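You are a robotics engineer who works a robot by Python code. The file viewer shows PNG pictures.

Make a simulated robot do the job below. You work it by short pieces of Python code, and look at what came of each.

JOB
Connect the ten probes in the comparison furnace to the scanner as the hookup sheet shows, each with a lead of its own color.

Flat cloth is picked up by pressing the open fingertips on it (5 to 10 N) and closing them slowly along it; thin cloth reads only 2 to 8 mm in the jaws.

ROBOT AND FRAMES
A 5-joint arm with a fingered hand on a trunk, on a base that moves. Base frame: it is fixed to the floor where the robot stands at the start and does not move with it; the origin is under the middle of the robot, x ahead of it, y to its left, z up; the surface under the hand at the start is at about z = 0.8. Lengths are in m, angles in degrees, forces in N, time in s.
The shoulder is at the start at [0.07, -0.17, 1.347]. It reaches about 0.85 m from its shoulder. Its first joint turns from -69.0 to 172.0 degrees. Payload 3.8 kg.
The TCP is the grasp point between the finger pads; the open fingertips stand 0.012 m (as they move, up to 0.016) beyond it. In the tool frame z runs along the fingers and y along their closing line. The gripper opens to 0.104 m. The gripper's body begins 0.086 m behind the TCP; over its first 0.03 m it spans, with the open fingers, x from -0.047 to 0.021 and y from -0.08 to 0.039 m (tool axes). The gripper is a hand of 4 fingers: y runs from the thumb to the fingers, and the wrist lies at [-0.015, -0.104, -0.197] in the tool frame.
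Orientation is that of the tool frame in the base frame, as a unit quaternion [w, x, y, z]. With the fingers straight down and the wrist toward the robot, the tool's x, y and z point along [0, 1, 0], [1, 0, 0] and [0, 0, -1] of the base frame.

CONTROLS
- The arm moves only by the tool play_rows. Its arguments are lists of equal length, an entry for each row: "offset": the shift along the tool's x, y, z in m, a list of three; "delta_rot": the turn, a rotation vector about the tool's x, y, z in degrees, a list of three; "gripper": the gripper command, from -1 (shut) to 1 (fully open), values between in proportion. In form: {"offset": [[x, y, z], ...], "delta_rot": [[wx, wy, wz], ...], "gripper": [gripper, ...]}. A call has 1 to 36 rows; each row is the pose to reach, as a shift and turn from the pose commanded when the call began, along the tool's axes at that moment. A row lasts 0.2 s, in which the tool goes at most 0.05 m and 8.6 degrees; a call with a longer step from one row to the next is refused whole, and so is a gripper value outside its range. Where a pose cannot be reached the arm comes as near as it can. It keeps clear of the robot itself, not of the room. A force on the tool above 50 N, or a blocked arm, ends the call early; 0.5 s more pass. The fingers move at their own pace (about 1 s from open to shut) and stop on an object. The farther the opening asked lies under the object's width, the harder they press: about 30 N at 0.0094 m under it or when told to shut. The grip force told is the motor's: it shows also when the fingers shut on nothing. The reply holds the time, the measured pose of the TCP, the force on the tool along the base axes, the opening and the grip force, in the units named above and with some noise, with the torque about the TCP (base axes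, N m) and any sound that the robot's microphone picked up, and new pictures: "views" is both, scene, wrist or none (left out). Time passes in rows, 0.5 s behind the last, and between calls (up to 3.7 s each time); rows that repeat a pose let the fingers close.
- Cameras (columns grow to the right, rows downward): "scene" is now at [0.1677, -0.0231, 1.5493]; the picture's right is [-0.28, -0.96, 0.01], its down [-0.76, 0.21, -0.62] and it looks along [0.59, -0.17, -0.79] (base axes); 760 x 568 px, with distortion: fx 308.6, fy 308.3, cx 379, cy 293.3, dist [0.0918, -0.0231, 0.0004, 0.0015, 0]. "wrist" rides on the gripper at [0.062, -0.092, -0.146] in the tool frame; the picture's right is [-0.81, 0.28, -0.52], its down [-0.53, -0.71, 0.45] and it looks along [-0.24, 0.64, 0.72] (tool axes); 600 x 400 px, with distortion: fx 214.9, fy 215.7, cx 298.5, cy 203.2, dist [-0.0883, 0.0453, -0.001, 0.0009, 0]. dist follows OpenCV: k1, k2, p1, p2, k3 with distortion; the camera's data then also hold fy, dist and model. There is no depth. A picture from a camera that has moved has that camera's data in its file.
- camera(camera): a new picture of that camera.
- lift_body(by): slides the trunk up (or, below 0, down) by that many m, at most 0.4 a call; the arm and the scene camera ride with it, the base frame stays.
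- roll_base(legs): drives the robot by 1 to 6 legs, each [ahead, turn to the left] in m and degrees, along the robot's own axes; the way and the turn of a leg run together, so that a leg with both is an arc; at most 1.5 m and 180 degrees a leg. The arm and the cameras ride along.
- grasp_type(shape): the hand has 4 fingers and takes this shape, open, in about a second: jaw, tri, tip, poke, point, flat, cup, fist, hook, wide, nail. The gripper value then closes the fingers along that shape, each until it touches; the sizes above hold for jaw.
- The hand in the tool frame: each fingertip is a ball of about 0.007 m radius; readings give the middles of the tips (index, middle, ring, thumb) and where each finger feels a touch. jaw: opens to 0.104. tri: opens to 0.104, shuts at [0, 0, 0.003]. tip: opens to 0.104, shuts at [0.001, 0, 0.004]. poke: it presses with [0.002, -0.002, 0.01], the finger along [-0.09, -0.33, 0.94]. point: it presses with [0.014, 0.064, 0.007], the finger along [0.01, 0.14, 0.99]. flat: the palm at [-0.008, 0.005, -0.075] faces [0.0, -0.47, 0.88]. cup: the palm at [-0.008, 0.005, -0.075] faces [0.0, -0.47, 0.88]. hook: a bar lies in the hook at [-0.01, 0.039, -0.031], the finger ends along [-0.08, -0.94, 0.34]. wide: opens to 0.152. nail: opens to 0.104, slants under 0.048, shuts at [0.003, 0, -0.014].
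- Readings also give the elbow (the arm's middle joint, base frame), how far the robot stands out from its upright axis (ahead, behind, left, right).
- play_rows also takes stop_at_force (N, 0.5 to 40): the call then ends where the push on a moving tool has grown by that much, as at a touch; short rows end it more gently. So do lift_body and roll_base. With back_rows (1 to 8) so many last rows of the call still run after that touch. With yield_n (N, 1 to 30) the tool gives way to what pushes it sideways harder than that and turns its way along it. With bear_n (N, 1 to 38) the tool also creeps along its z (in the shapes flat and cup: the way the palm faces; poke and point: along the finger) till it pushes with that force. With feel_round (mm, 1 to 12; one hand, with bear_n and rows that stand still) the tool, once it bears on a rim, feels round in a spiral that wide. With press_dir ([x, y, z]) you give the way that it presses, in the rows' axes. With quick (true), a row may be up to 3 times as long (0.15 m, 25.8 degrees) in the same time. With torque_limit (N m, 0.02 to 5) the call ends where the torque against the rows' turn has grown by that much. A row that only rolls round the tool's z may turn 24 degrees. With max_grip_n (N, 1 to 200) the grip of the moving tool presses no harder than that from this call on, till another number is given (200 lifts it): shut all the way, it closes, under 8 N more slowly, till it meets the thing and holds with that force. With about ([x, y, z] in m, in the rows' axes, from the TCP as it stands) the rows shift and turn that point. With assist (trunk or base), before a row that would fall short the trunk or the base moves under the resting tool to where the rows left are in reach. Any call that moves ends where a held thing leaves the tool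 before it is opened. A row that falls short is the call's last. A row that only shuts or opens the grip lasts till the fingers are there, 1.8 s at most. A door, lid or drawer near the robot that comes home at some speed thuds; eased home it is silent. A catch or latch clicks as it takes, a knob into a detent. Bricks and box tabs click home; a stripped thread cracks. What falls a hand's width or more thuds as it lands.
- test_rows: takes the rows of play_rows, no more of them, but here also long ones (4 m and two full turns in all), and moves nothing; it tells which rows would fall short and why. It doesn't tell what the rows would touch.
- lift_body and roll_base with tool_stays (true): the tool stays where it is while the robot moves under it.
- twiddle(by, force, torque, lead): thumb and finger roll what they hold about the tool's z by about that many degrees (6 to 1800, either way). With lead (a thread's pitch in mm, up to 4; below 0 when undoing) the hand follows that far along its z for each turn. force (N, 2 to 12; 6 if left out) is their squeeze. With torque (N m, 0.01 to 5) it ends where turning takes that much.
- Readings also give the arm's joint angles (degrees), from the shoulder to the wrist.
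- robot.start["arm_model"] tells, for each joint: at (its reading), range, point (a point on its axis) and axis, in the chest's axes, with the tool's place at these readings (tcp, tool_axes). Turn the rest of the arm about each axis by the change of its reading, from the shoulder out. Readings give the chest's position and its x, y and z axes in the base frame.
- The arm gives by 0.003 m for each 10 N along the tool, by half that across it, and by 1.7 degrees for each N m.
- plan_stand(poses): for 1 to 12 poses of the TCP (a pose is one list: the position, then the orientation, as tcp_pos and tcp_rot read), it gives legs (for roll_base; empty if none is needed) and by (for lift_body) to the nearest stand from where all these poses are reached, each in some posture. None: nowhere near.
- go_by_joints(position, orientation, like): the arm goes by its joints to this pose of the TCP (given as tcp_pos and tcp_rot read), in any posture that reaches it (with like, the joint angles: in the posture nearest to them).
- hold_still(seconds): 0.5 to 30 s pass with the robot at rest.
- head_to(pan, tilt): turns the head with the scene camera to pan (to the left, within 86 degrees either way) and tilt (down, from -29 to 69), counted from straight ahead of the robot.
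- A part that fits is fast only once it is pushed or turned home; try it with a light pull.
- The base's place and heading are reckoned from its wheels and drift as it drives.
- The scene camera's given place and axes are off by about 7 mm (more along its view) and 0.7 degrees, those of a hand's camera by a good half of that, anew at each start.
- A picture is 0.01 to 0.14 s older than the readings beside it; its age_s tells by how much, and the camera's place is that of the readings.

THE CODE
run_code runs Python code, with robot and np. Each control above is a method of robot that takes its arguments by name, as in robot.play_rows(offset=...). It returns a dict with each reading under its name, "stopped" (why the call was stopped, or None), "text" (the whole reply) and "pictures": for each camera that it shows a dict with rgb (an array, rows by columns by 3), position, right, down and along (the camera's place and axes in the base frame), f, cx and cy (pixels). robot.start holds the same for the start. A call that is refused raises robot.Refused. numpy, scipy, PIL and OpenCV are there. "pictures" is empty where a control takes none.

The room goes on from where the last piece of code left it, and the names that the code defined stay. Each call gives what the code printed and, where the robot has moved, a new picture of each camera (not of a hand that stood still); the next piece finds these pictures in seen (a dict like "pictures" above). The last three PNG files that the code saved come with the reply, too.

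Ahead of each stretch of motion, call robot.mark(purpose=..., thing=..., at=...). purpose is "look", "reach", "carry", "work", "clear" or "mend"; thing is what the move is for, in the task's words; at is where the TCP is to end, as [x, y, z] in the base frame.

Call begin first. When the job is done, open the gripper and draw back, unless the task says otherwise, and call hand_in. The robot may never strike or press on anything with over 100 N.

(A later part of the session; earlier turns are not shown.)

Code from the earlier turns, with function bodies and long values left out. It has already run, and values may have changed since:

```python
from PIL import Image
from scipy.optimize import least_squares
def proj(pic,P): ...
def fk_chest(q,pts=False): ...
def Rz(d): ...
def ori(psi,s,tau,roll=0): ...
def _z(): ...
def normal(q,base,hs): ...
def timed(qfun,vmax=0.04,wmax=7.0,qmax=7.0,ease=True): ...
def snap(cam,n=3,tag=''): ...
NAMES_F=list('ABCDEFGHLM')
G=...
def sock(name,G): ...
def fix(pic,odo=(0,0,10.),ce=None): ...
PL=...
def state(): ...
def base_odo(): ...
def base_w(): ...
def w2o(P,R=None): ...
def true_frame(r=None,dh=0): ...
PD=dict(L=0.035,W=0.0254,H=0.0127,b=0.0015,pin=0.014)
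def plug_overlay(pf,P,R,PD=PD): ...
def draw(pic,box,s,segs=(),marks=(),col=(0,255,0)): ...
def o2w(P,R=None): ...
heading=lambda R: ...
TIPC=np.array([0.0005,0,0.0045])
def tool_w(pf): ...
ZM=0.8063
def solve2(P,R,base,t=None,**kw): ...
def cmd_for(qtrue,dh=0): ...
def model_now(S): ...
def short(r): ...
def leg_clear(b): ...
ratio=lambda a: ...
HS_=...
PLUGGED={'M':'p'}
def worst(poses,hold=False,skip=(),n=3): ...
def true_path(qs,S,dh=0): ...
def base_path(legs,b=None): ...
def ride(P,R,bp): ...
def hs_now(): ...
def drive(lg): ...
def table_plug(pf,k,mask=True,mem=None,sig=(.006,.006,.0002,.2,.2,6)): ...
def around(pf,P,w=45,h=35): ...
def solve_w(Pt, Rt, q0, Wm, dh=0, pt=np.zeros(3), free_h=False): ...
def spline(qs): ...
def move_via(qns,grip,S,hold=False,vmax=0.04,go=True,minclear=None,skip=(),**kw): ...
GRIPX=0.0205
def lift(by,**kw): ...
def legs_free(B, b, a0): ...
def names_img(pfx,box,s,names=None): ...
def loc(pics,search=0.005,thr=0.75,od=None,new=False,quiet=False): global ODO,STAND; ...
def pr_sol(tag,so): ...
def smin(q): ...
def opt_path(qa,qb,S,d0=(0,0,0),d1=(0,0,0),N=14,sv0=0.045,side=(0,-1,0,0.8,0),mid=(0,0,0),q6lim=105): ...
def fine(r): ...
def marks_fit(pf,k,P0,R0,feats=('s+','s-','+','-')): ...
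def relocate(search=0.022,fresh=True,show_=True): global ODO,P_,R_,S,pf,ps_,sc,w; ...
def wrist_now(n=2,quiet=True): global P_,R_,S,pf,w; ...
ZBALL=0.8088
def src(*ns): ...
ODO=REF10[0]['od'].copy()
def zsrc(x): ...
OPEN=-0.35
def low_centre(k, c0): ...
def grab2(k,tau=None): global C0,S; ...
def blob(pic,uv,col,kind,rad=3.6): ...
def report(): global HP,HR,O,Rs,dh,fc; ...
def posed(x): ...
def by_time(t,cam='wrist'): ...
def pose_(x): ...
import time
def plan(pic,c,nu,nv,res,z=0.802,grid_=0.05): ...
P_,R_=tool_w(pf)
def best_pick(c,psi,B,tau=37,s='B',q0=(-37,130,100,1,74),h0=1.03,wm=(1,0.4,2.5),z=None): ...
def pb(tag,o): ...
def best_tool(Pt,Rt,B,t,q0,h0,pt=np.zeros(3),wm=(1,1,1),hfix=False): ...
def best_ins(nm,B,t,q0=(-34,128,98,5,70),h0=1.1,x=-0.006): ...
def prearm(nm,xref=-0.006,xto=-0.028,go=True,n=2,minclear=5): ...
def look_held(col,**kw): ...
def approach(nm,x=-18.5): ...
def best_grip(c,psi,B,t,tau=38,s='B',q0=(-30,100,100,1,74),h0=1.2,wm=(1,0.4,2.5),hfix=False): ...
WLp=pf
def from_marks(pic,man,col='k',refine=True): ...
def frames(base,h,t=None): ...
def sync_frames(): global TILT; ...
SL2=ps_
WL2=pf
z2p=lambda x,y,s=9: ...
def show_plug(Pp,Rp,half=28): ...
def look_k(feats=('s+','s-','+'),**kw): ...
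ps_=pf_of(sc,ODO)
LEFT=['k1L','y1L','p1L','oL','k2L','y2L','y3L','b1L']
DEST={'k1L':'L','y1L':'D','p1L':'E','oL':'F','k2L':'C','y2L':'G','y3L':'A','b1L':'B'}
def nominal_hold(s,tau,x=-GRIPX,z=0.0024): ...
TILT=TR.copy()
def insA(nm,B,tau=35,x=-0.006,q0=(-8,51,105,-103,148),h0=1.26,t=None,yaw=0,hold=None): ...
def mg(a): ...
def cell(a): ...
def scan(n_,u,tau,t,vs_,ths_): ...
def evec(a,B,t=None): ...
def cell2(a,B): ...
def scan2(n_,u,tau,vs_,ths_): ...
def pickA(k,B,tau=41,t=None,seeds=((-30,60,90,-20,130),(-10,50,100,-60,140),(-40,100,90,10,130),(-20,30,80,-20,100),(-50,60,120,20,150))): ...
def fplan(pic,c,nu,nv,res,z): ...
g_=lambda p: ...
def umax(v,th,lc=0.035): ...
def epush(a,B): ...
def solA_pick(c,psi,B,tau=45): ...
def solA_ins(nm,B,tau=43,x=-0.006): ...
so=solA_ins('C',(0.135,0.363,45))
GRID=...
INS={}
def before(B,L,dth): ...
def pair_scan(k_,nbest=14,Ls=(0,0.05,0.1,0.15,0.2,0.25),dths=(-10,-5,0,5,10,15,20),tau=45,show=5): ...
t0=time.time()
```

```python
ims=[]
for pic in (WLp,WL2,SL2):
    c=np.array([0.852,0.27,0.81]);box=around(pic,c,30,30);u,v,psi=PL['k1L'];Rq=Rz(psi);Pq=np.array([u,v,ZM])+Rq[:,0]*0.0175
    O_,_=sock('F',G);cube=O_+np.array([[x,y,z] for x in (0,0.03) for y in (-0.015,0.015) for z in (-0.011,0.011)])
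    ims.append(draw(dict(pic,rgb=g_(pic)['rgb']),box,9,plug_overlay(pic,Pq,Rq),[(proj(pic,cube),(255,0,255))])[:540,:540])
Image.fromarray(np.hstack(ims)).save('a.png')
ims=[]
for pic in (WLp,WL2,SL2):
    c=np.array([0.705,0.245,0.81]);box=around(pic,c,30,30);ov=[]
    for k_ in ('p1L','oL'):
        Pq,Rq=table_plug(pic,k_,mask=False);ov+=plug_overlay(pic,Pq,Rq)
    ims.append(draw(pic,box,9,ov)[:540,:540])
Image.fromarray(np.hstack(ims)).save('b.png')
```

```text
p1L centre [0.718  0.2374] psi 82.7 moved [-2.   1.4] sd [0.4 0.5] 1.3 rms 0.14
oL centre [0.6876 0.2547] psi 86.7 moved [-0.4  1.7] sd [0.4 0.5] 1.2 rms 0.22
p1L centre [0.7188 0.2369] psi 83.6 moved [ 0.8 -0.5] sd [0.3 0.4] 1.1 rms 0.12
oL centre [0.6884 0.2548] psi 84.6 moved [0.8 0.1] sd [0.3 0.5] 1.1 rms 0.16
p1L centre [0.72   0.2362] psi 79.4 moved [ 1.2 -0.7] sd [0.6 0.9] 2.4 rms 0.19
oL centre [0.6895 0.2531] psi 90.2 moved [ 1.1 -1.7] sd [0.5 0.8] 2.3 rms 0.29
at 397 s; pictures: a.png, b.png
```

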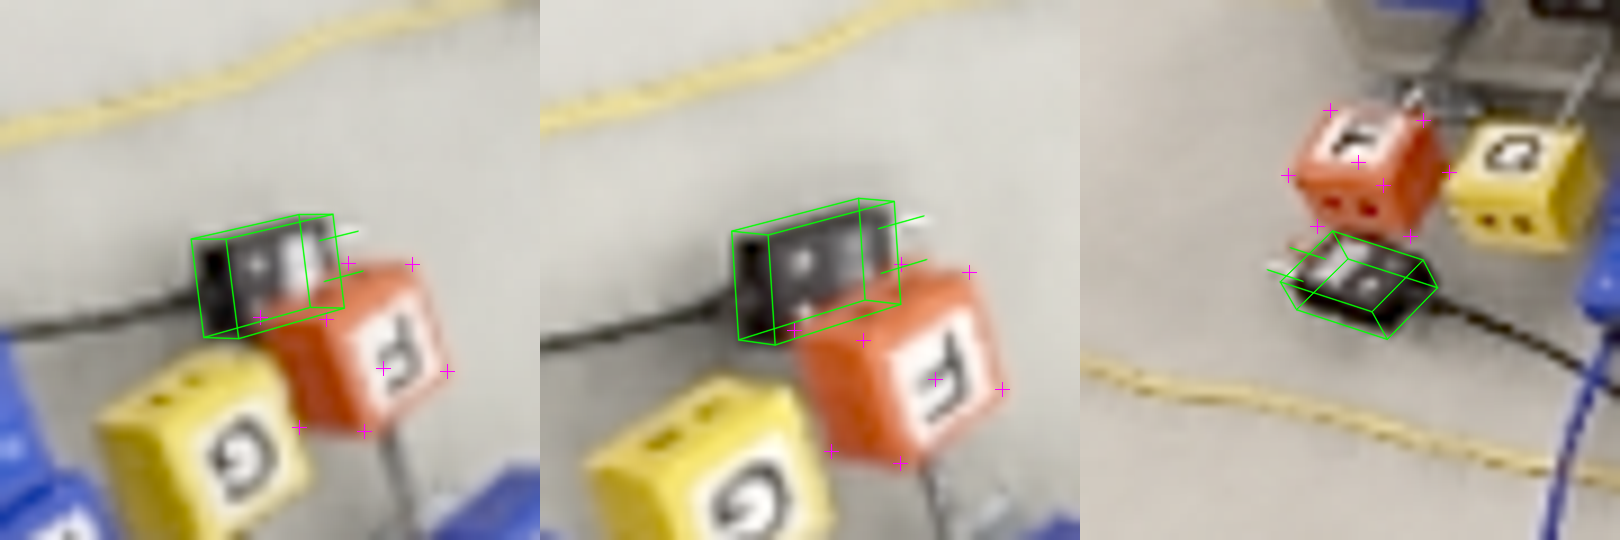

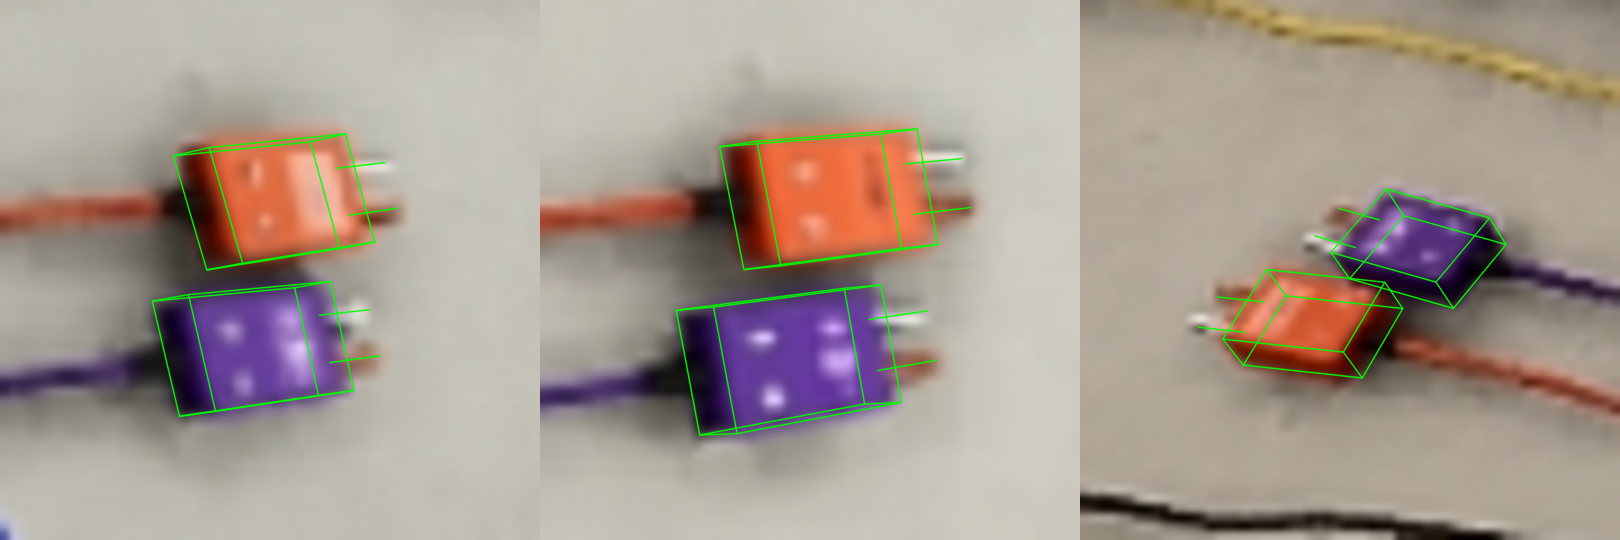

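```python
PL['k1L']=(0.850,0.273,76.);PL['p1L']=(0.7185,0.237,83.);PL['oL']=(0.688,0.2547,86.)
def rev_pose(c,psi,tau,up=0,x=-0.0065):
    R=ori(psi,'A',-tau);ct=np.array([c[0],c[1],ZBALL+up])+Rz(psi)[:,0]*(0.0175+x);return ct-R@TIPC,R
t0=time.time()
for tau in (40,48):
    print('tau',tau);vs_=np.arange(-0.05,0.41,0.05);print('     '+'|'.join('   v %5.2f     '%x for x in vs_))
    for th in range(55,116,10):
        row=[]
        for v in vs_:
            B=np.array([umax(v,th,0.04),v,th]);so=solve2(*rev_pose(PL['k1L'],82,tau),B,margin=3,hmax=1.47,hmin=0.85)
            if so: a=min(so,key=lambda a:a['ep']);row.append('e%2.0f m%2.0f h%3.0f r%2.0f'%(a['ep']*1e3,mg(a),a['h']*100,ratio(a)*100))
            else: row.append('       --      ')
        print('%3d  '%th+'|'.join(row))
print(time.time()-t0)
```

```text
tau 40
        v -0.05     |   v  0.00     |   v  0.05     |   v  0.10     |   v  0.15     |   v  0.20     |   v  0.25     |   v  0.30     |   v  0.35     |   v  0.40     
 55         --      |       --      |       --      |       --      |       --      |       --      |       --      |       --      |       --      |e16 m17 h122 r38
 65         --      |       --      |       --      |       --      |       --      |       --      |       --      |e16 m11 h125 r39|e24 m25 h131 r41|e36 m38 h135 r40
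 75         --      |       --      |       --      |       --      |       --      |e18 m10 h128 r39|e25 m20 h134 r42|e36 m32 h138 r42|e53 m39 h140 r38|e52 m22 h141 r26
 85         --      |       --      |       --      |e19 m14 h130 r38|e30 m24 h136 r39|e42 m33 h141 r40|e56 m37 h144 r39|e55 m22 h145 r29|       --      |       --      
 95         --      |e17 m20 h131 r31|e25 m28 h137 r29|e33 m21 h141 r26|e41 m14 h144 r23|e47 m 7 h147 r18|       --      |       --      |       --      |       --      
105  e36 m10 h132 r22|       --      |       --      |       --      |       --      |       --      |       --      |       --      |       --      |       --      
115         --      |       --      |       --      |       --      |       --      |       --      |       --      |       --      |       --      |       --      
tau 48
        v -0.05     |   v  0.00     |   v  0.05     |   v  0.10     |   v  0.15     |   v  0.20     |   v  0.25     |   v  0.30     |   v  0.35     |   v  0.40     
 55         --      |       --      |       --      |       --      |       --      |       --      |       --      |       --      |       --      |       --      
 65         --      |       --      |       --      |       --      |       --      |       --      |       --      |       --      |e12 m13 h125 r36|e18 m26 h129 r37
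 75         --      |       --      |       --      |       --      |       --      |       --      |e13 m 8 h128 r38|e20 m20 h133 r39|e29 m34 h136 r37|e36 m31 h137 r30
 85         --      |       --      |       --      |       --      |e14 m12 h130 r37|e22 m21 h136 r38|e32 m30 h139 r38|e40 m29 h141 r32|e36 m 7 h139 r18|       --      
 95         --      |e13 m 4 h121 r30|e16 m17 h131 r30|e21 m28 h137 r29|e26 m21 h141 r27|e32 m15 h143 r23|e35 m 8 h145 r19|       --      |       --      |       --      
105  e32 m20 h126 r24|e36 m10 h133 r22|       --      |       --      |       --      |       --      |       --      |       --      |       --      |       --      
115         --      |       --      |       --      |       --      |       --      |       --      |       --      |       --      |       --      |       --      
0.592059850692749
at 397 s; pictures: none, as the robot has not moved
```

```python
K1=(0.76,0.305)
for u,v in ((0.12,0.35),(0.125,0.335),(0.11,0.36),(0.13,0.32)):
    for th in (63,66,69):
        B=np.array([u,v,th],float);so=solve2(*rev_pose(PL['k1L'],82,48),B,margin=3,hmax=1.47)
        if not so: continue
        a=so[0];Pq,Rq=rev_pose(K1,86,48);b_=best_tool(Pq,Rq,B,TILT,a['q'],a['h'],TIPC,hfix=True)
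        print(B,'lc %.3f'%leg_clear(B),'pinch e%.0f m%.0f h%.3f'%(a['ep']*1e3,mg(a),a['h']),a['q'].round(),'| down e%.0f m%.0f'%(b_['ep']*1e3,mg(b_)),b_['q'].round(),b_['err'].round(),'res %.1f'%(b_['res']*1e3))
    for th in (38,41,44):
        B=np.array([u,v,th],float);i_=[a for a in solA_ins('L',B) if a['q'][3]<-70];p_=solA_pick(K1,86,B)
        print('      ',B,'lc %.3f'%leg_clear(B),['ins e%.0f/%.0f m%.0f h%.2f'%(a['ep']*1e3,epush(a,B),mg(a),a['h']) for a in i_],['pick e%.0f m%.0f h%.2f r%.2f'%(a['ep']*1e3,mg(a),a['h'],ratio(a)) for a in p_])
```

```text
[ 0.12  0.35 63.  ] lc 0.060 pinch e9 m10 h1.202 [  -2.   57.   84. -105.   45.] | down e14 m2 [ -15.   55.  109. -113.   53.] [ 3. -1.  5.] res 0.5
[ 0.12  0.35 66.  ] lc 0.058 pinch e13 m17 h1.253 [ -6.  54.  78. -98.  50.] | down e13 m5 [ -15.   51.   99. -110.   56.] [ 2.  2. -0.] res 0.1
[ 0.12  0.35 69.  ] lc 0.054 pinch e17 m23 h1.294 [ -8.  53.  71. -92.  54.] | down e15 m11 [ -18.   49.   93. -104.   60.] [ 2.  2. -0.] res 0.1
       [ 0.12  0.35 38.  ] lc 0.057 ['ins e14/19 m17 h1.20'] ['pick e2 m31 h1.17 r0.08']
       [ 0.12  0.35 41.  ] lc 0.050 ['ins e14/18 m12 h1.24'] ['pick e7 m32 h1.22 r0.17']
       [ 0.12  0.35 44.  ] lc 0.051 ['ins e15/19 m6 h1.27'] ['pick e13 m34 h1.28 r0.28']
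[ 0.125  0.335 66.   ] lc 0.060 pinch e11 m13 h1.236 [  -5.   55.   81. -102.   49.] | down e13 m2 [ -14.   52.  102. -113.   55.] [3. 1. 1.] res 0.1
[ 0.125  0.335 69.   ] lc 0.057 pinch e15 m19 h1.280 [ -8.  53.  74. -96.  53.] | down e14 m8 [ -16.   49.   95. -107.   59.] [ 2.  2. -0.] res 0.1
       [ 0.125  0.335 38.   ] lc 0.062 [] ['pick e1 m31 h1.16 r0.07']
       [ 0.125  0.335 41.   ] lc 0.056 ['ins e14/18 m14 h1.23'] ['pick e4 m32 h1.21 r0.16']
       [ 0.125  0.335 44.   ] lc 0.049 ['ins e14/17 m7 h1.26'] ['pick e11 m34 h1.27 r0.27']
[ 0.11  0.36 63.  ] lc 0.065 pinch e10 m14 h1.212 [  -2.   57.   81. -101.   45.] | down e12 m2 [ -12.   54.  104. -113.   51.] [2. 1. 1.] res 0.1
[ 0.11  0.36 66.  ] lc 0.062 pinch e14 m20 h1.260 [ -6.  55.  74. -95.  50.] | down e13 m8 [ -16.   52.   97. -107.   56.] [ 2.  1. -0.] res 0.1
[ 0.11  0.36 69.  ] lc 0.058 pinch e19 m26 h1.299 [ -8.  53.  67. -89.  54.] | down e15 m13 [ -18.   50.   90. -102.   60.] [ 2.  1. -0.] res 0.1
       [ 0.11  0.36 38.  ] lc 0.058 ['ins e14/19 m20 h1.21'] ['pick e4 m31 h1.18 r0.08']
       [ 0.11  0.36 41.  ] lc 0.056 ['ins e15/19 m13 h1.25'] ['pick e8 m32 h1.22 r0.16']
       [ 0.11  0.36 44.  ] lc 0.060 ['ins e17/21 m7 h1.28'] ['pick e15 m34 h1.28 r0.26']
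[ 0.13  0.32 66.  ] lc 0.062 pinch e10 m9 h1.216 [  -3.   55.   84. -106.   48.] | down e15 m2 [ -16.   54.  109. -113.   55.] [ 5. -0.  6.] res 0.6
[ 0.13  0.32 69.  ] lc 0.060 pinch e13 m16 h1.265 [ -7.  53.  77. -99.  53.] | down e14 m4 [ -14.   49.   98. -111.   58.] [ 3.  2. -0.] res 0.1
       [ 0.13  0.32 38.  ] lc 0.067 [] ['pick e4 m28 h1.14 r0.06']
       [ 0.13  0.32 41.  ] lc 0.062 ['ins e15/19 m13 h1.21'] ['pick e1 m32 h1.19 r0.14']
       [ 0.13  0.32 44.  ] lc 0.056 ['ins e13/17 m8 h1.25'] ['pick e8 m34 h1.25 r0.26']
at 397 s; pictures: none, as the robot has not moved
```

```python
def boxes():
    B={'table':((0.41,-0.9,0),(1.2,1.5,0.8)),'scanner':((0.884,-0.305,0.8),(1.05,0,0.98)),'furnace':((0.93,0.03,0.8),(1.1,0.335,0.985)),'sheet':((0.835,-0.87,0.8),(1.0,-0.40,1.06))}
    for n_ in NAMES_F: O_=sock(n_,G)[0];B['probe'+n_]=(O_+[0,-0.015,-0.011],O_+[0.031,0.015,0.011]);B['rod'+n_]=(O_+[0.03,-0.003,-0.003],np.r_[0.93,O_[1:]+0.003])
    for k in PLUGGED:
        O_=sock(k,G)[0];B['plug'+k]=(O_+[-0.046,-0.0127,-0.0064],O_+[0,0.0127,0.0064])
    return B
S=state();Pm,Rm,_=model_now(S);B=np.array([0.118,0.35,68.]);b=base_w();dh=1.29-hs_now()
print(worst([(Pm+[0,0,z],Rm) for z in np.linspace(0,dh,8)]))
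for a0 in (25,30,35,42):
    lg=legs_free(B,b,a0);bp=base_path(lg);rd=ride(Pm+[0,0,dh],Rm,bp);print(np.round(lg,3).tolist(),'u %.3f..%.3f'%(bp[:,0].min(),bp[:,0].max()),'lc %.3f'%min(leg_clear(x) for x in bp),worst(rd),rd[-1][0].round(3),'hand v max %.2f'%max(p[1] for p,_ in rd))
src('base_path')
```

```text
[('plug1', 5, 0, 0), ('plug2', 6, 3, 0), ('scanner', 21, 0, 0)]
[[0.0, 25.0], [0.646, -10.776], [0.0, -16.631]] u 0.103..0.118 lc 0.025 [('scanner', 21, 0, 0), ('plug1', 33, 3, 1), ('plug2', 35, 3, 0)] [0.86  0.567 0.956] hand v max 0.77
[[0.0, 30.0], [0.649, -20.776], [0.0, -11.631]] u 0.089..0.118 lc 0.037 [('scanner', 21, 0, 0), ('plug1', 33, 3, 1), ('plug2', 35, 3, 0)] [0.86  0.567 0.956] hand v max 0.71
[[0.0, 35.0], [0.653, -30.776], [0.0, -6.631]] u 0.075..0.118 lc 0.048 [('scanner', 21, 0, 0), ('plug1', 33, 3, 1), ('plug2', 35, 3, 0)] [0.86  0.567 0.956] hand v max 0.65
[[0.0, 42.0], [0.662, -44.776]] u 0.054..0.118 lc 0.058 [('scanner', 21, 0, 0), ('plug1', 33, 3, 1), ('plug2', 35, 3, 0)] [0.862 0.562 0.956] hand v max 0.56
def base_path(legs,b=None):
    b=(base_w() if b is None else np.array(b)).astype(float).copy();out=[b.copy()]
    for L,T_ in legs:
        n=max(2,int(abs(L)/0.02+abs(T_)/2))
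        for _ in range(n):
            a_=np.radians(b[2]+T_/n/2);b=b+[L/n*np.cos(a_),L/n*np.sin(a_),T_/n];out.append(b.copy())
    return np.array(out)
at 397 s; pictures: scene, wrist
```

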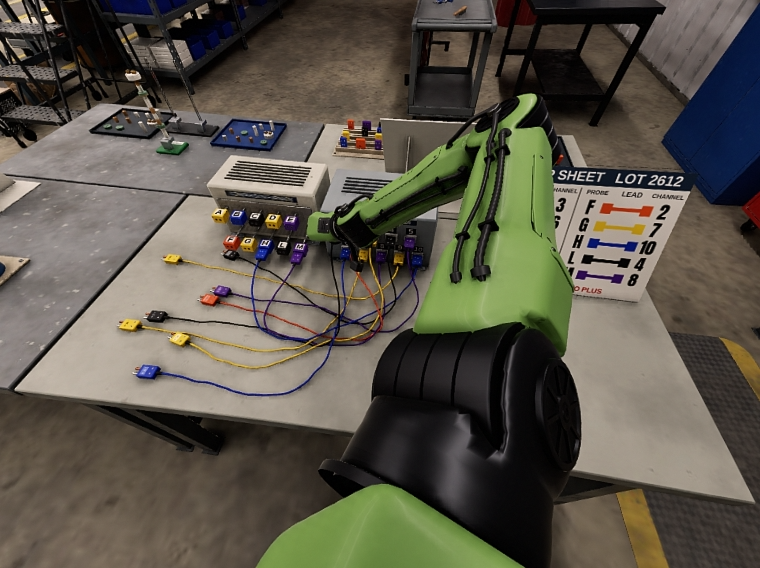

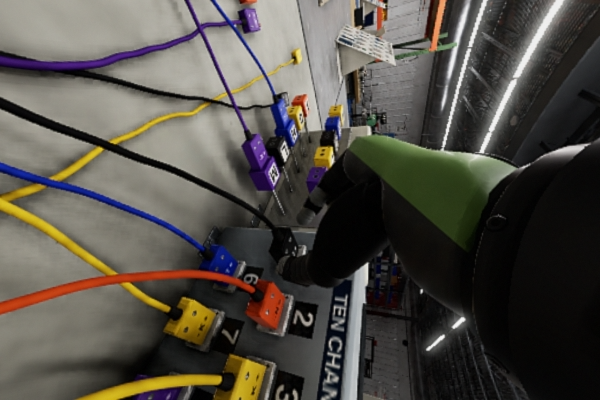

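```python
robot.mark(purpose='reach',thing='black lead plug lying under probe F',at=w2o(np.array([0.853,0.284,0.812])).tolist())
r=lift(dh);short(r)
if fine(r):
    r=drive(legs_free(B,base_w(),42));short(r)
    sc=snap('scene',2);w=snap('wrist',2)
```

```text
t 397.9 F [1.1 0.7 0. ] now [1.1 0.7 0. ] T [0.03, -0.02, -0.02] tilt [2.26 0.02] w 0.0356 0.0 [-39.4  97.8 101.1 -31.4  54.2] []
drove [[0.0, 42.0], [0.662, -44.776]] None tilt [ 2.24 -0.  ] F [-0.1 -0.1 -0.3]
t 404.2 F [-0.1 -0.1 -0.3] now [-0.1 -0.1 -0.3] T [0.01, 0.0, 0.0] tilt [ 2.24 -0.  ] w 0.0356 0.2 [-39.4  97.8 101.  -31.3  54.2] []
at 404 s; pictures: scene, wrist
```

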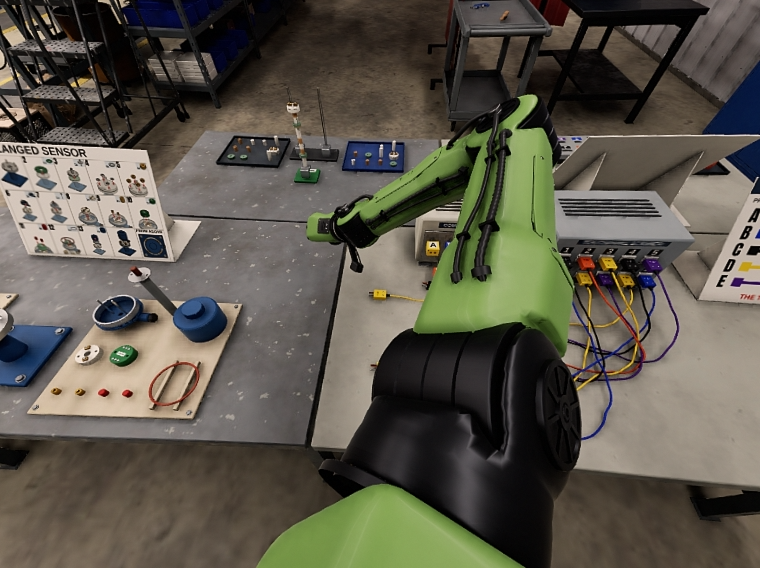

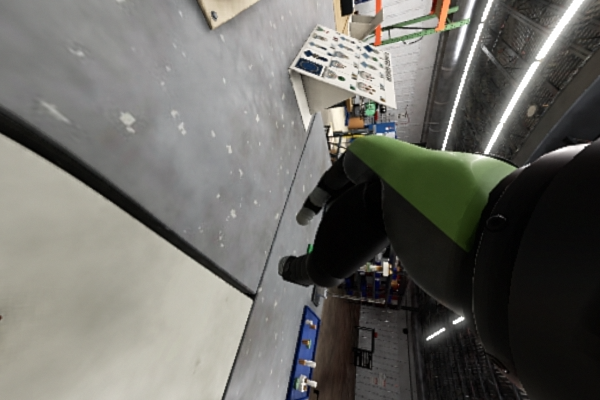

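```python
print(base_w())
try:
    relocate(fresh=False)
except Exception as ex_: print('ERR',ex_)
sync_frames();ps_=posed(sc) if 'pose' in sc else ps_
Image.fromarray(names_img(ps_,(360,200,720,330),4)).save('a.png')
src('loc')
```

```text
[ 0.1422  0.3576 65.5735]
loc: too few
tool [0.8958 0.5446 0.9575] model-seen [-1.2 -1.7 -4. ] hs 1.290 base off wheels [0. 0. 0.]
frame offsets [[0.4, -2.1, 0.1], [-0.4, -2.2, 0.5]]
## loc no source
at 404 s; pictures: scene, wrist, b.png, a.png
```

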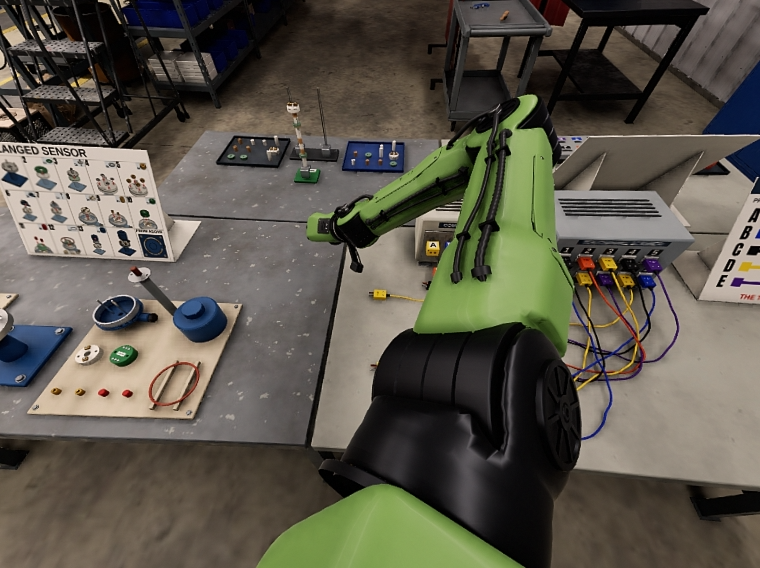

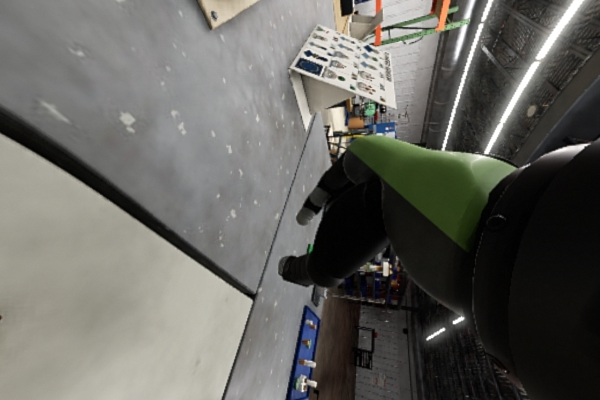

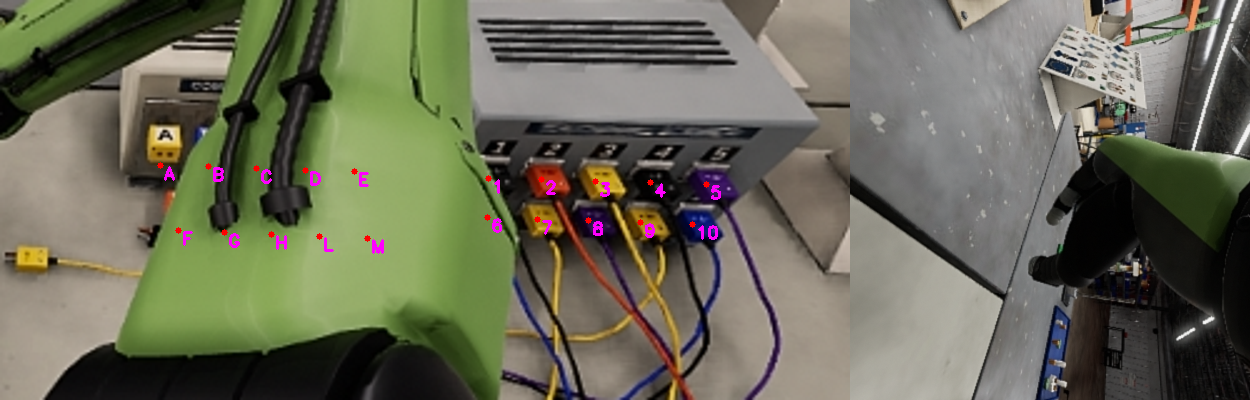

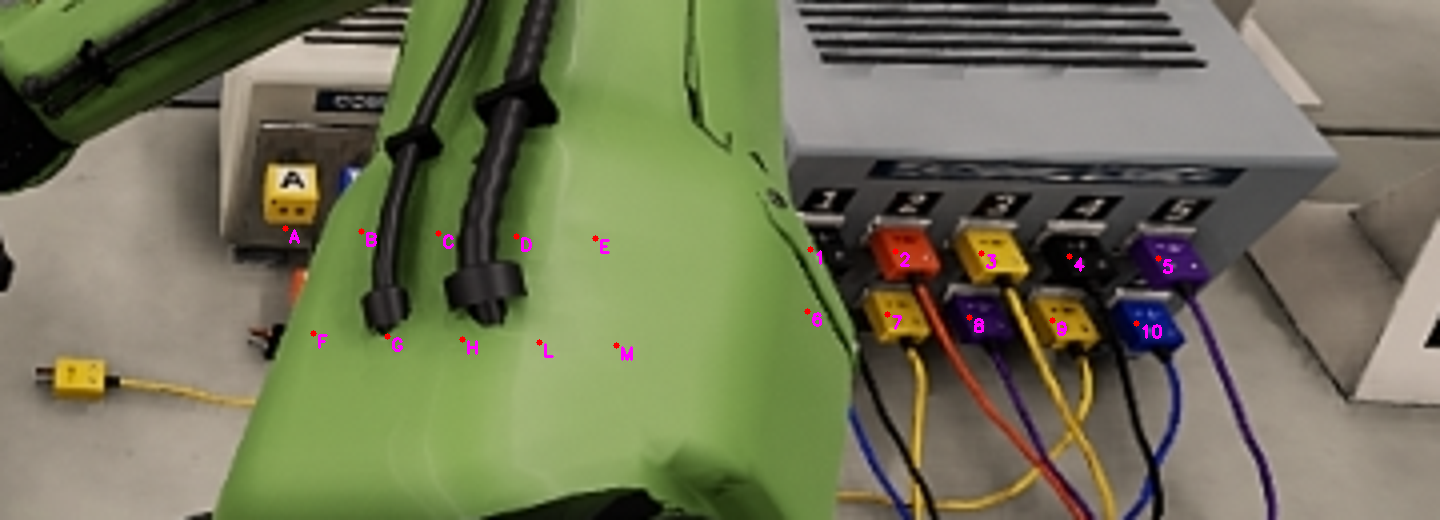

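```python
def od_points(pic,pts,od=None):
    od=ODO.copy() if od is None else od;bo=base_odo()
    def mk(x): o2=od+[0,0,x[2]];o2[:2]+=(Rz(od[2])[:2,:2]-Rz(o2[2])[:2,:2])@bo[:2]+x[:2]*1e-3;return o2
    s_=least_squares(lambda x:np.r_[np.concatenate([proj(fix(pic,mk(x)),X)-uv for X,uv in pts])/0.5,x/[40,40,3]],np.zeros(3));print('shift',s_.x.round(1),'res',(s_.fun[:-3]*0.5).round(1));return mk(s_.x)
zz=lambda x,y:np.array([360+(x+0.5)/4-0.5,200+(y+0.5)/4-0.5])
pts=[(sock('A',G)[0],zz(290,210)),(sock('2',G)[0]+[0.005,0,0.022],zz(909,204)),(sock('5',G)[0]+[0.005,0,0.022],zz(1180,209))]
od=od_points(sc,pts);ps_,pf=loc([sc,w],search=0.008,od=od,new=True)
print(base_w());Image.fromarray(names_img(ps_,(360,200,720,330),4)).save('a.png')
```

```text
shift [-17.8   1.    0.3] res [ 0.3 -0.   0.4 -0.1 -0.6  0.4]
loc ['A,******', ''] rms 0.08 pe [[-0.0, 0.0, 0.2, -0.1, -0.0, -0.0]] base [ 0.124  0.359 65.881]
[ 0.124   0.3592 65.8813]
at 404 s; pictures: a.png
```

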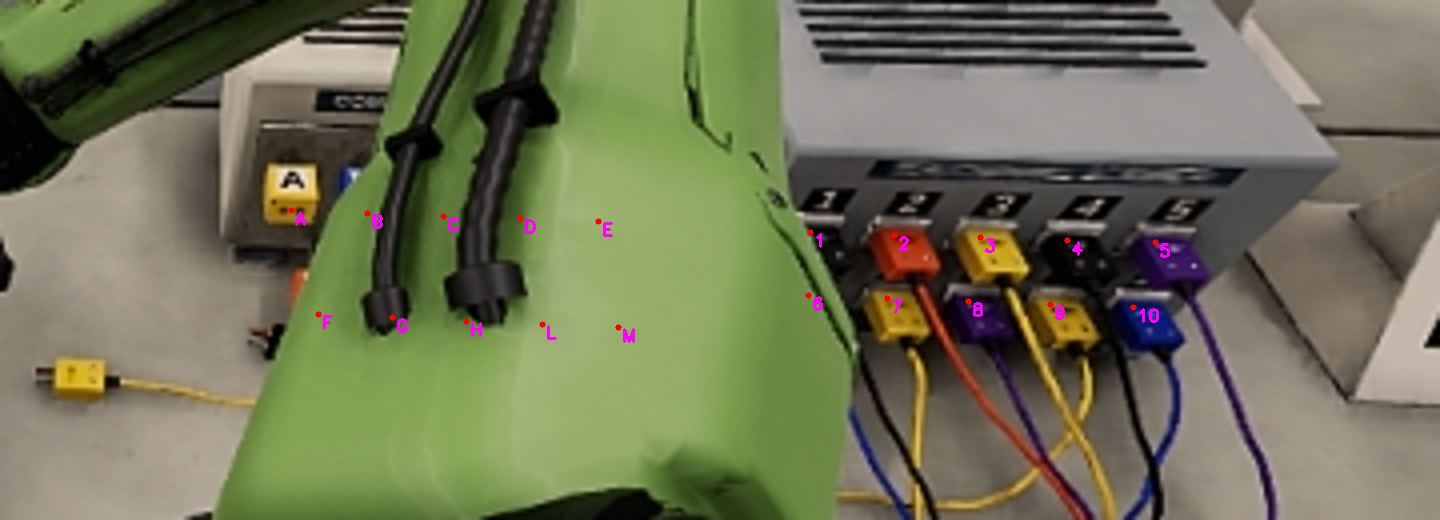

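```python
S=state();sync_frames();k='k1L';col='k'
def rev_q(c,psi,tau,up=0,back=0,bias=np.zeros(3),q0=(-7,53,74,-94,53),dh=0,free_h=False,x=-0.0065):
    Pq,Rq=rev_pose(c,psi,tau,up,x+back);F=Rz(psi);q,dh,e,res=solve_w(Pq+Rq@TIPC+bias,Rq,np.array(q0,float),np.diag([1,0.4,1.5])@F.T,dh,TIPC,free_h);return q,dh,F.T@e,res
def tpose(q,dh=0):
    c,Rch=true_frame(dh=dh);p1,R1=fk_chest(q);return o2w(c+Rch@p1,Rch@R1)
for psi,tau in ((80,48),(80,44),(85,48)):
    for fh in (True,False):
        q,dh,e,res=rev_q(PL[k],psi,tau,free_h=fh);q2,_,e2,res2=rev_q(K1,86,tau,q0=q,dh=dh)
        print(psi,tau,'dh %.3f'%dh,q.round(),e.round(1),'e %.0f'%(cmd_for(q,dh)[1]*1e3),worst([tpose(q,dh)],skip=('table',)),'| down',q2.round(),e2.round(1),'e %.0f'%(cmd_for(q2,dh)[1]*1e3))
```

```text
frame offsets [[0.4, -2.1, 0.1], [-0.4, -2.2, 0.5]]
80 48 dh -0.029 [ -6.  54.  76. -98.  51.] [ 0. -0.  0.] e 19 [('probeF', 7, 8, 0), ('probeA', 13, 9, 0), ('furnace', 22, 2, 0)] | down [ -18.   52.  101. -109.   59.] [ 0.5 -3.3 -0. ] e 18
80 48 dh 0.000 [ -6.  52.  73. -93.  54.] [ 0.4 -3.2  0. ] e 24 [('probeF', 4, 8, 0), ('probeA', 11, 10, 0), ('rodF', 22, 8, 0)] | down [ -19.   50.   98. -103.   62.] [ 1.1 -6.7 -0.1] e 21
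80 44 dh 0.004 [ -7.  52.  73. -92.  55.] [ 0.  0. -0.] e 25 [('probeF', 3, 8, 0), ('probeA', 10, 10, 0), ('rodF', 21, 8, 0)] | down [ -19.   50.   98. -102.   63.] [ 0.7 -3.8 -0. ] e 21
80 44 dh 0.000 [ -7.  52.  74. -93.  55.] [-0.1  0.5 -0. ] e 24 [('probeF', 4, 8, 0), ('probeA', 11, 10, 0), ('rodF', 22, 8, 0)] | down [ -19.   50.   98. -103.   63.] [ 0.6 -3.3 -0. ] e 21
85 48 dh -0.024 [-10.  54.  80. -95.  52.] [-0.  0. -0.] e 19 [('probeF', 7, 8, 0), ('probeA', 16, 9, 0), ('rodF', 25, 8, 0)] | down [ -18.   51.  100. -108.   60.] [ 0.6 -3.8 -0. ] e 19
85 48 dh 0.000 [-10.  53.  77. -91.  53.] [ 0.4 -2.9  0. ] e 24 [('probeF', 5, 8, 0), ('probeA', 14, 9, 0), ('rodF', 23, 8, 0)] | down [ -19.   50.   98. -103.   62.] [ 1.1 -6.7 -0.1] e 21
at 404 s; pictures: scene, wrist
```

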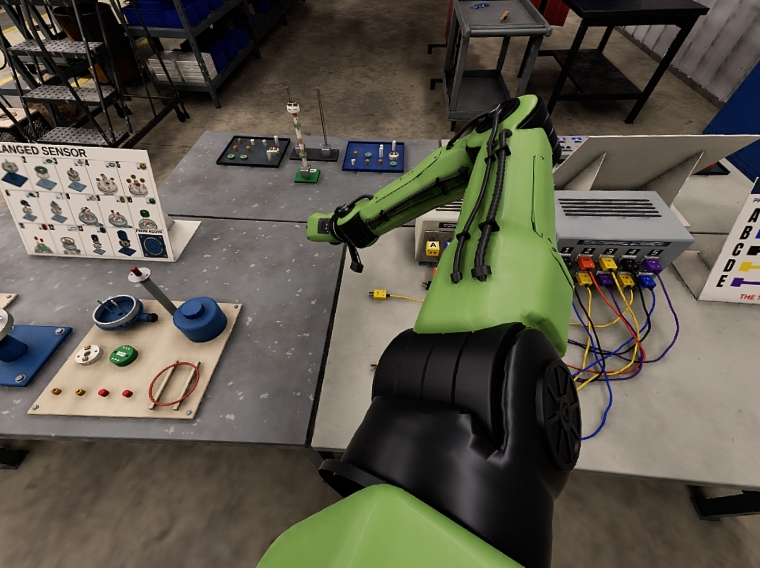

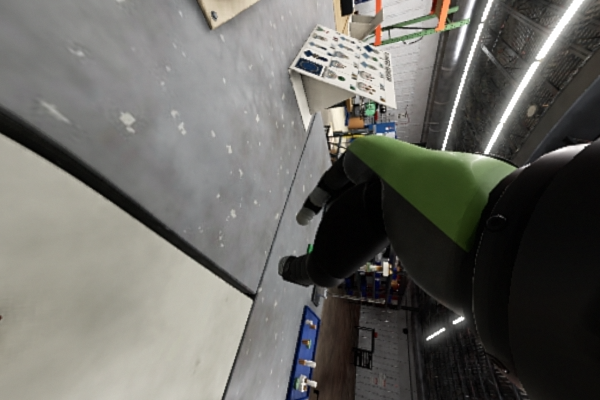

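```python
PSI,TAU_R=82,50
q,dh,e,res=rev_q(PL[k],PSI,TAU_R,free_h=True);print(dh,q.round(),cmd_for(q,dh)[1]);Pq,Rq=tpose(q,dh);print(worst([(Pq,Rq)],skip=('table',)),'camera',Pq+Rq@HS_[14,:3],'wrist',Pq+Rq@HS_[13,:3])
q2,_,e2,_=rev_q(K1,86,TAU_R,q0=q,dh=dh);print('down',q2.round(),e2.round(1),cmd_for(q2,dh)[1]);Pq,Rq=tpose(q2,dh);print('camera',Pq+Rq@HS_[14,:3])
qh,_,eh,_=rev_q(PL[k],PSI,TAU_R,up=0.014,back=0.03,q0=q,dh=dh);print('hover',qh.round(),eh.round(1),cmd_for(qh,dh)[1])
qn=cmd_for(qh,dh)[0];V=opt_path(S['q'],qn,S,d0=(-0.03,-0.02,0.03),d1=(-0.03,0.04,0.08),sv0=0.06);print('min sv %.3f'%min(smin(x) for x in V))
def trace2(V,S,dh=0):
    qs=timed(spline([S['q']]+list(V)),0.04,7.5,8.0);tp,es=true_path(qs,S)
    for q_,(P,R),e_ in zip(qs,tp,es): print(q_.round(),(P+R@TIPC+[0,0,dh]).round(3),'z',R[:,2].round(2),'cam',(P+R@HS_[14,:3]+[0,0,dh]).round(2),'e %.0f r %.2f'%(e_*1e3,ratio(dict(n=normal(q_,(0,0,0),1.3)[0]))))
    print(worst([(P+[0,0,dh],R) for P,R in tp]))
trace2(V,S,dh)
```

```text
-0.04362457779178807 [  -8.   55.   79. -100.   50.] 0.0161182044367267
[('probeF', 8, 8, 0), ('probeA', 15, 9, 0), ('furnace', 23, 2, 0)] camera [0.782  0.45   0.8584] wrist [0.7686 0.4414 0.9502]
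down [ -17.   52.  102. -112.   58.] [ 0.5 -3.3 -0. ] 0.017193523268754993
camera [0.6801 0.4736 0.8681]
hover [  -3.   55.   80. -102.   48.] [ 0.3 -2.9  0. ] 0.01769925974581816
min sv 0.053
[-36.  91.  94. -26.  50.] [0.877 0.546 0.91 ] z [ 0.68 -0.05 -0.73] cam [0.72 0.47 0.97] e 8 r 0.09
[-32.  86.  97. -33.  48.] [0.875 0.539 0.915] z [ 0.7  -0.09 -0.71] cam [0.71 0.48 0.97] e 4 r 0.15
[-27.  80.  99. -41.  46.] [0.869 0.534 0.915] z [ 0.69 -0.13 -0.71] cam [0.69 0.49 0.97] e 3 r 0.29
[-23.  75. 101. -49.  44.] [0.865 0.53  0.916] z [ 0.67 -0.18 -0.72] cam [0.69 0.5  0.97] e 8 r 0.55
[-20.  71. 102. -57.  42.] [0.865 0.512 0.918] z [ 0.64 -0.26 -0.72] cam [0.69 0.51 0.97] e 10 r 0.66
[-17.  68. 102. -65.  41.] [0.866 0.486 0.917] z [ 0.6  -0.36 -0.71] cam [0.69 0.51 0.97] e 13 r 0.54
[-15.  66. 102. -72.  40.] [0.864 0.462 0.914] z [ 0.54 -0.46 -0.7 ] cam [0.69 0.51 0.96] e 16 r 0.45
[-13.  64. 101. -79.  39.] [0.861 0.437 0.91 ] z [ 0.47 -0.54 -0.69] cam [0.69 0.51 0.96] e 18 r 0.40
[-11.  62.  99. -85.  39.] [0.857 0.413 0.904] z [ 0.39 -0.62 -0.68] cam [0.7  0.5  0.95] e 19 r 0.38
[ -9.  61.  97. -90.  39.] [0.854 0.389 0.896] z [ 0.29 -0.68 -0.67] cam [0.71 0.5  0.95] e 19 r 0.37
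[ -8.  59.  93. -94.  40.] [0.851 0.366 0.884] z [ 0.19 -0.73 -0.66] cam [0.73 0.5  0.93] e 19 r 0.36
[ -5.  57.  87. -96.  41.] [0.85  0.345 0.868] z [ 0.08 -0.75 -0.65] cam [0.74 0.49 0.92] e 18 r 0.36
[ -2.  55.  80. -96.  43.] [0.852 0.325 0.846] z [-0.02 -0.75 -0.66] cam [0.77 0.48 0.9 ] e 18 r 0.36
[ -0.  54.  74. -94.  44.] [0.855 0.315 0.829] z [-0.08 -0.74 -0.67] cam [0.78 0.48 0.89] e 19 r 0.36
[  1.  54.  72. -93.  45.] [0.857 0.312 0.822] z [-0.11 -0.73 -0.68] cam [0.79 0.48 0.88] e 19 r 0.36
[('table', 14, 0, 14), ('furnace', 20, 2, 14), ('probeA', 26, 9, 14)]
at 404 s; pictures: none, as the robot has not moved
```

```python
r=lift(dh);short(r);S=state()
qh,_,eh,_=rev_q(PL[k],PSI,TAU_R,up=0.016,back=0.03,q0=qh,bias=np.array([-0.002,0,0]));qn=cmd_for(qh)[0]
V=opt_path(S['q'],qn,S,d0=(-0.03,-0.02,0.03),d1=(-0.04,0.04,0.08),sv0=0.06)
r=move_via(V,OPEN,S,minclear=10)
if r is not None:
    wrist_now(3,False);sc=snap('scene',2);print(P_,model_now(S)[0])
    Image.fromarray(names_img(pf,(150,100,450,350),4)).save('a.png')
```

```text
t 405.4 F [-0.3  0.2 -0.6] now [-0.3  0.2 -0.6] T [0.04, -0.03, -0.02] tilt [2.23 0.01] w 0.0356 0.1 [-39.1  97.1 100.5 -31.   53.3] []
path rows 15 offset [10, 6, 6, 8, 9, 13, 15, 16, 17, 17, 16, 16, 15, 16, 16] min ratio 0.09 centres [2.0, -2.4, -2.0, -2.0] clear [('table', 17, 0, 14), ('furnace', 23, 2, 14), ('probeA', 29, 9, 14)] 
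t 408.8 F [ 0.2 -0.9  0.2] now [ 0.2 -0.9  0.2] T [-0.02, 0.0, 0.01] tilt [2.24 0.01] w 0.0356 0.1 [  -3.9   54.8   82.5 -103.1   48.3] []
loc ['D,'] rms 0.08 pe [[-0.3, -0.0, 1.2, -0.1, -0.0, -0.0]] base [ 0.123  0.359 65.896]
[0.8505 0.3217 0.8317] [0.8524 0.3162 0.8286]
at 409 s; pictures: scene, wrist, a.png
```

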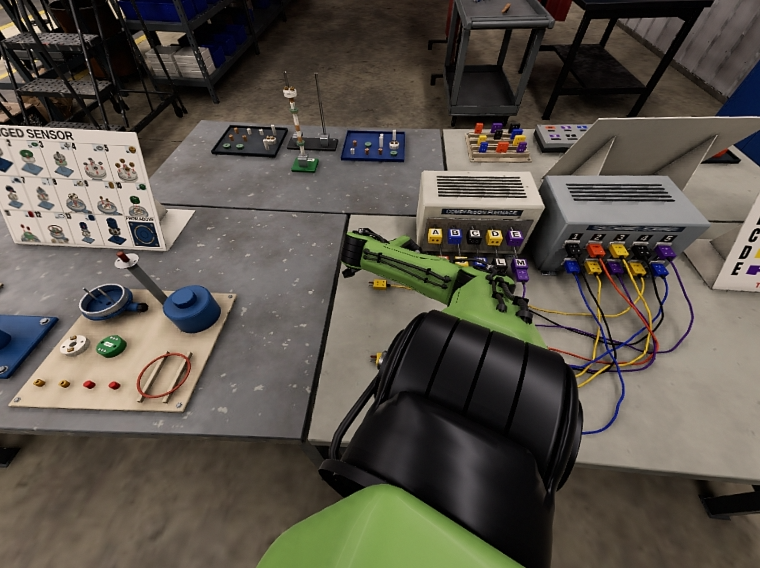

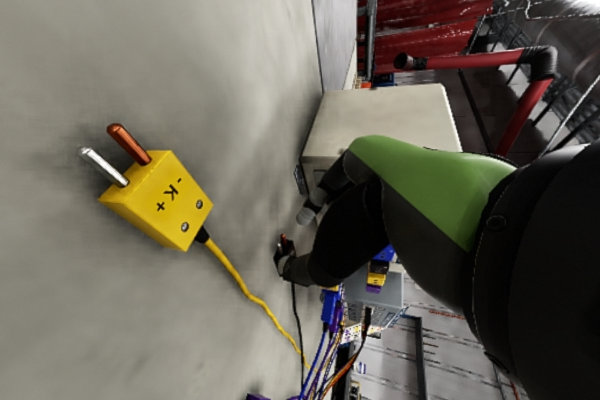

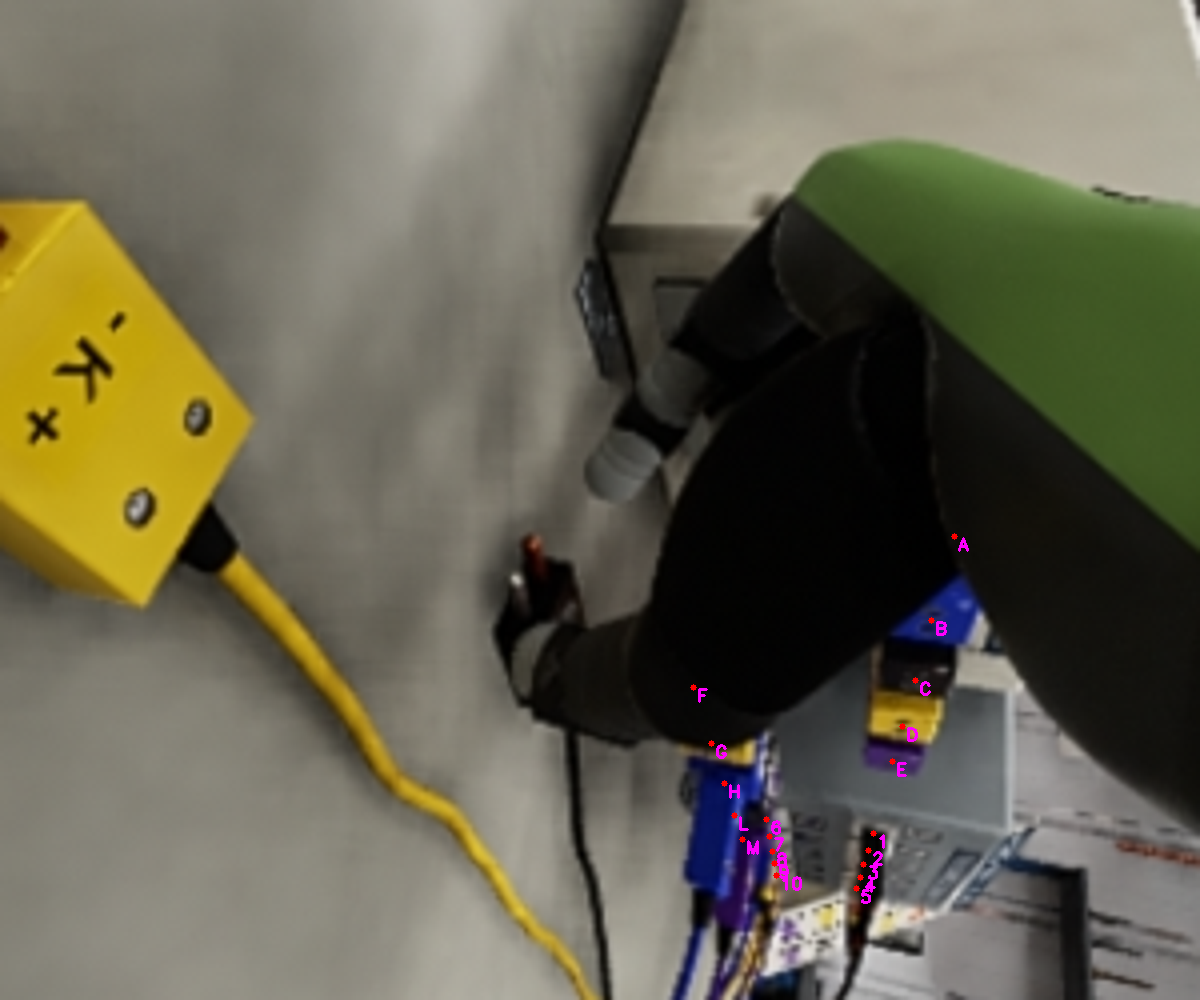

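```python
for pic in (WLp,WL2): table_plug(pic,'y1L',mask=False)
y1_ref=PL['y1L']
ps_,pf=loc([sc,w],search=0.006);P_,R_=tool_w(pf);print(P_,model_now(S)[0],zsrc(w))
Pq,Rq=table_plug(pf,'y1L',mask=False);Pq[2]=ZM;Pq,Rq=marks_fit(pf,'y1L',Pq,Rz(heading(Rq)))
u,v,psi=PL[k];Rp=Rz(psi);Pp=np.array([u,v,ZM])+Rp[:,0]*0.0175
box=around(pf,[u,v+0.01,ZM],26,26);Image.fromarray(np.hstack([draw(g_(pf),box,14,plug_overlay(pf,Pp,Rp)),draw(g_(pf),box,14,[])])).save('a.png');print(box)
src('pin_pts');print(PD)
```

```text
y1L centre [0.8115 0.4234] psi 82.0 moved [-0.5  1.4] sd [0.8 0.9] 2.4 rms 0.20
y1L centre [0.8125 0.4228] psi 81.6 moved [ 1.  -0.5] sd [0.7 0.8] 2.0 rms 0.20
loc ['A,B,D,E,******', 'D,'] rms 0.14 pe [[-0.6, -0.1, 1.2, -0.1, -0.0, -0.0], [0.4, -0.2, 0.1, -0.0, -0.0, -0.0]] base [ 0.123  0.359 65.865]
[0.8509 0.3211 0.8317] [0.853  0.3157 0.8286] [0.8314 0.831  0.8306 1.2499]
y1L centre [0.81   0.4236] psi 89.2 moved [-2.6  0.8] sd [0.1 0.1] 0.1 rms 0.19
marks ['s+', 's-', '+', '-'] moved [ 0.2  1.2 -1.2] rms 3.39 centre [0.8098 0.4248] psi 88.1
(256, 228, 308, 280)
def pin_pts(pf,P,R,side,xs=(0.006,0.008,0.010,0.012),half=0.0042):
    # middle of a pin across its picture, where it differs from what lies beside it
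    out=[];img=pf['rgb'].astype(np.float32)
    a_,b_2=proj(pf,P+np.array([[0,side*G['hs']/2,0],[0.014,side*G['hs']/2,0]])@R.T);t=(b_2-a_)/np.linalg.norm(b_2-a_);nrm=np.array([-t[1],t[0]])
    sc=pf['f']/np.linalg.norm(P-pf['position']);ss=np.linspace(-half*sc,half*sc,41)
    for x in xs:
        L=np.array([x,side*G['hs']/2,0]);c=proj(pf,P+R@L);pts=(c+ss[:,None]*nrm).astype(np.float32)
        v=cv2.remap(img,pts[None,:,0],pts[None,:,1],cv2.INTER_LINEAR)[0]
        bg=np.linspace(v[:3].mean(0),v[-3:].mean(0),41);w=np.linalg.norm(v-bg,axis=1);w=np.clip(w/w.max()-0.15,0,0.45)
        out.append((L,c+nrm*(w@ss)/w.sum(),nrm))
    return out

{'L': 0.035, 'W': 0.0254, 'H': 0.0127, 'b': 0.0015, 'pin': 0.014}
at 409 s; pictures: a.png
```

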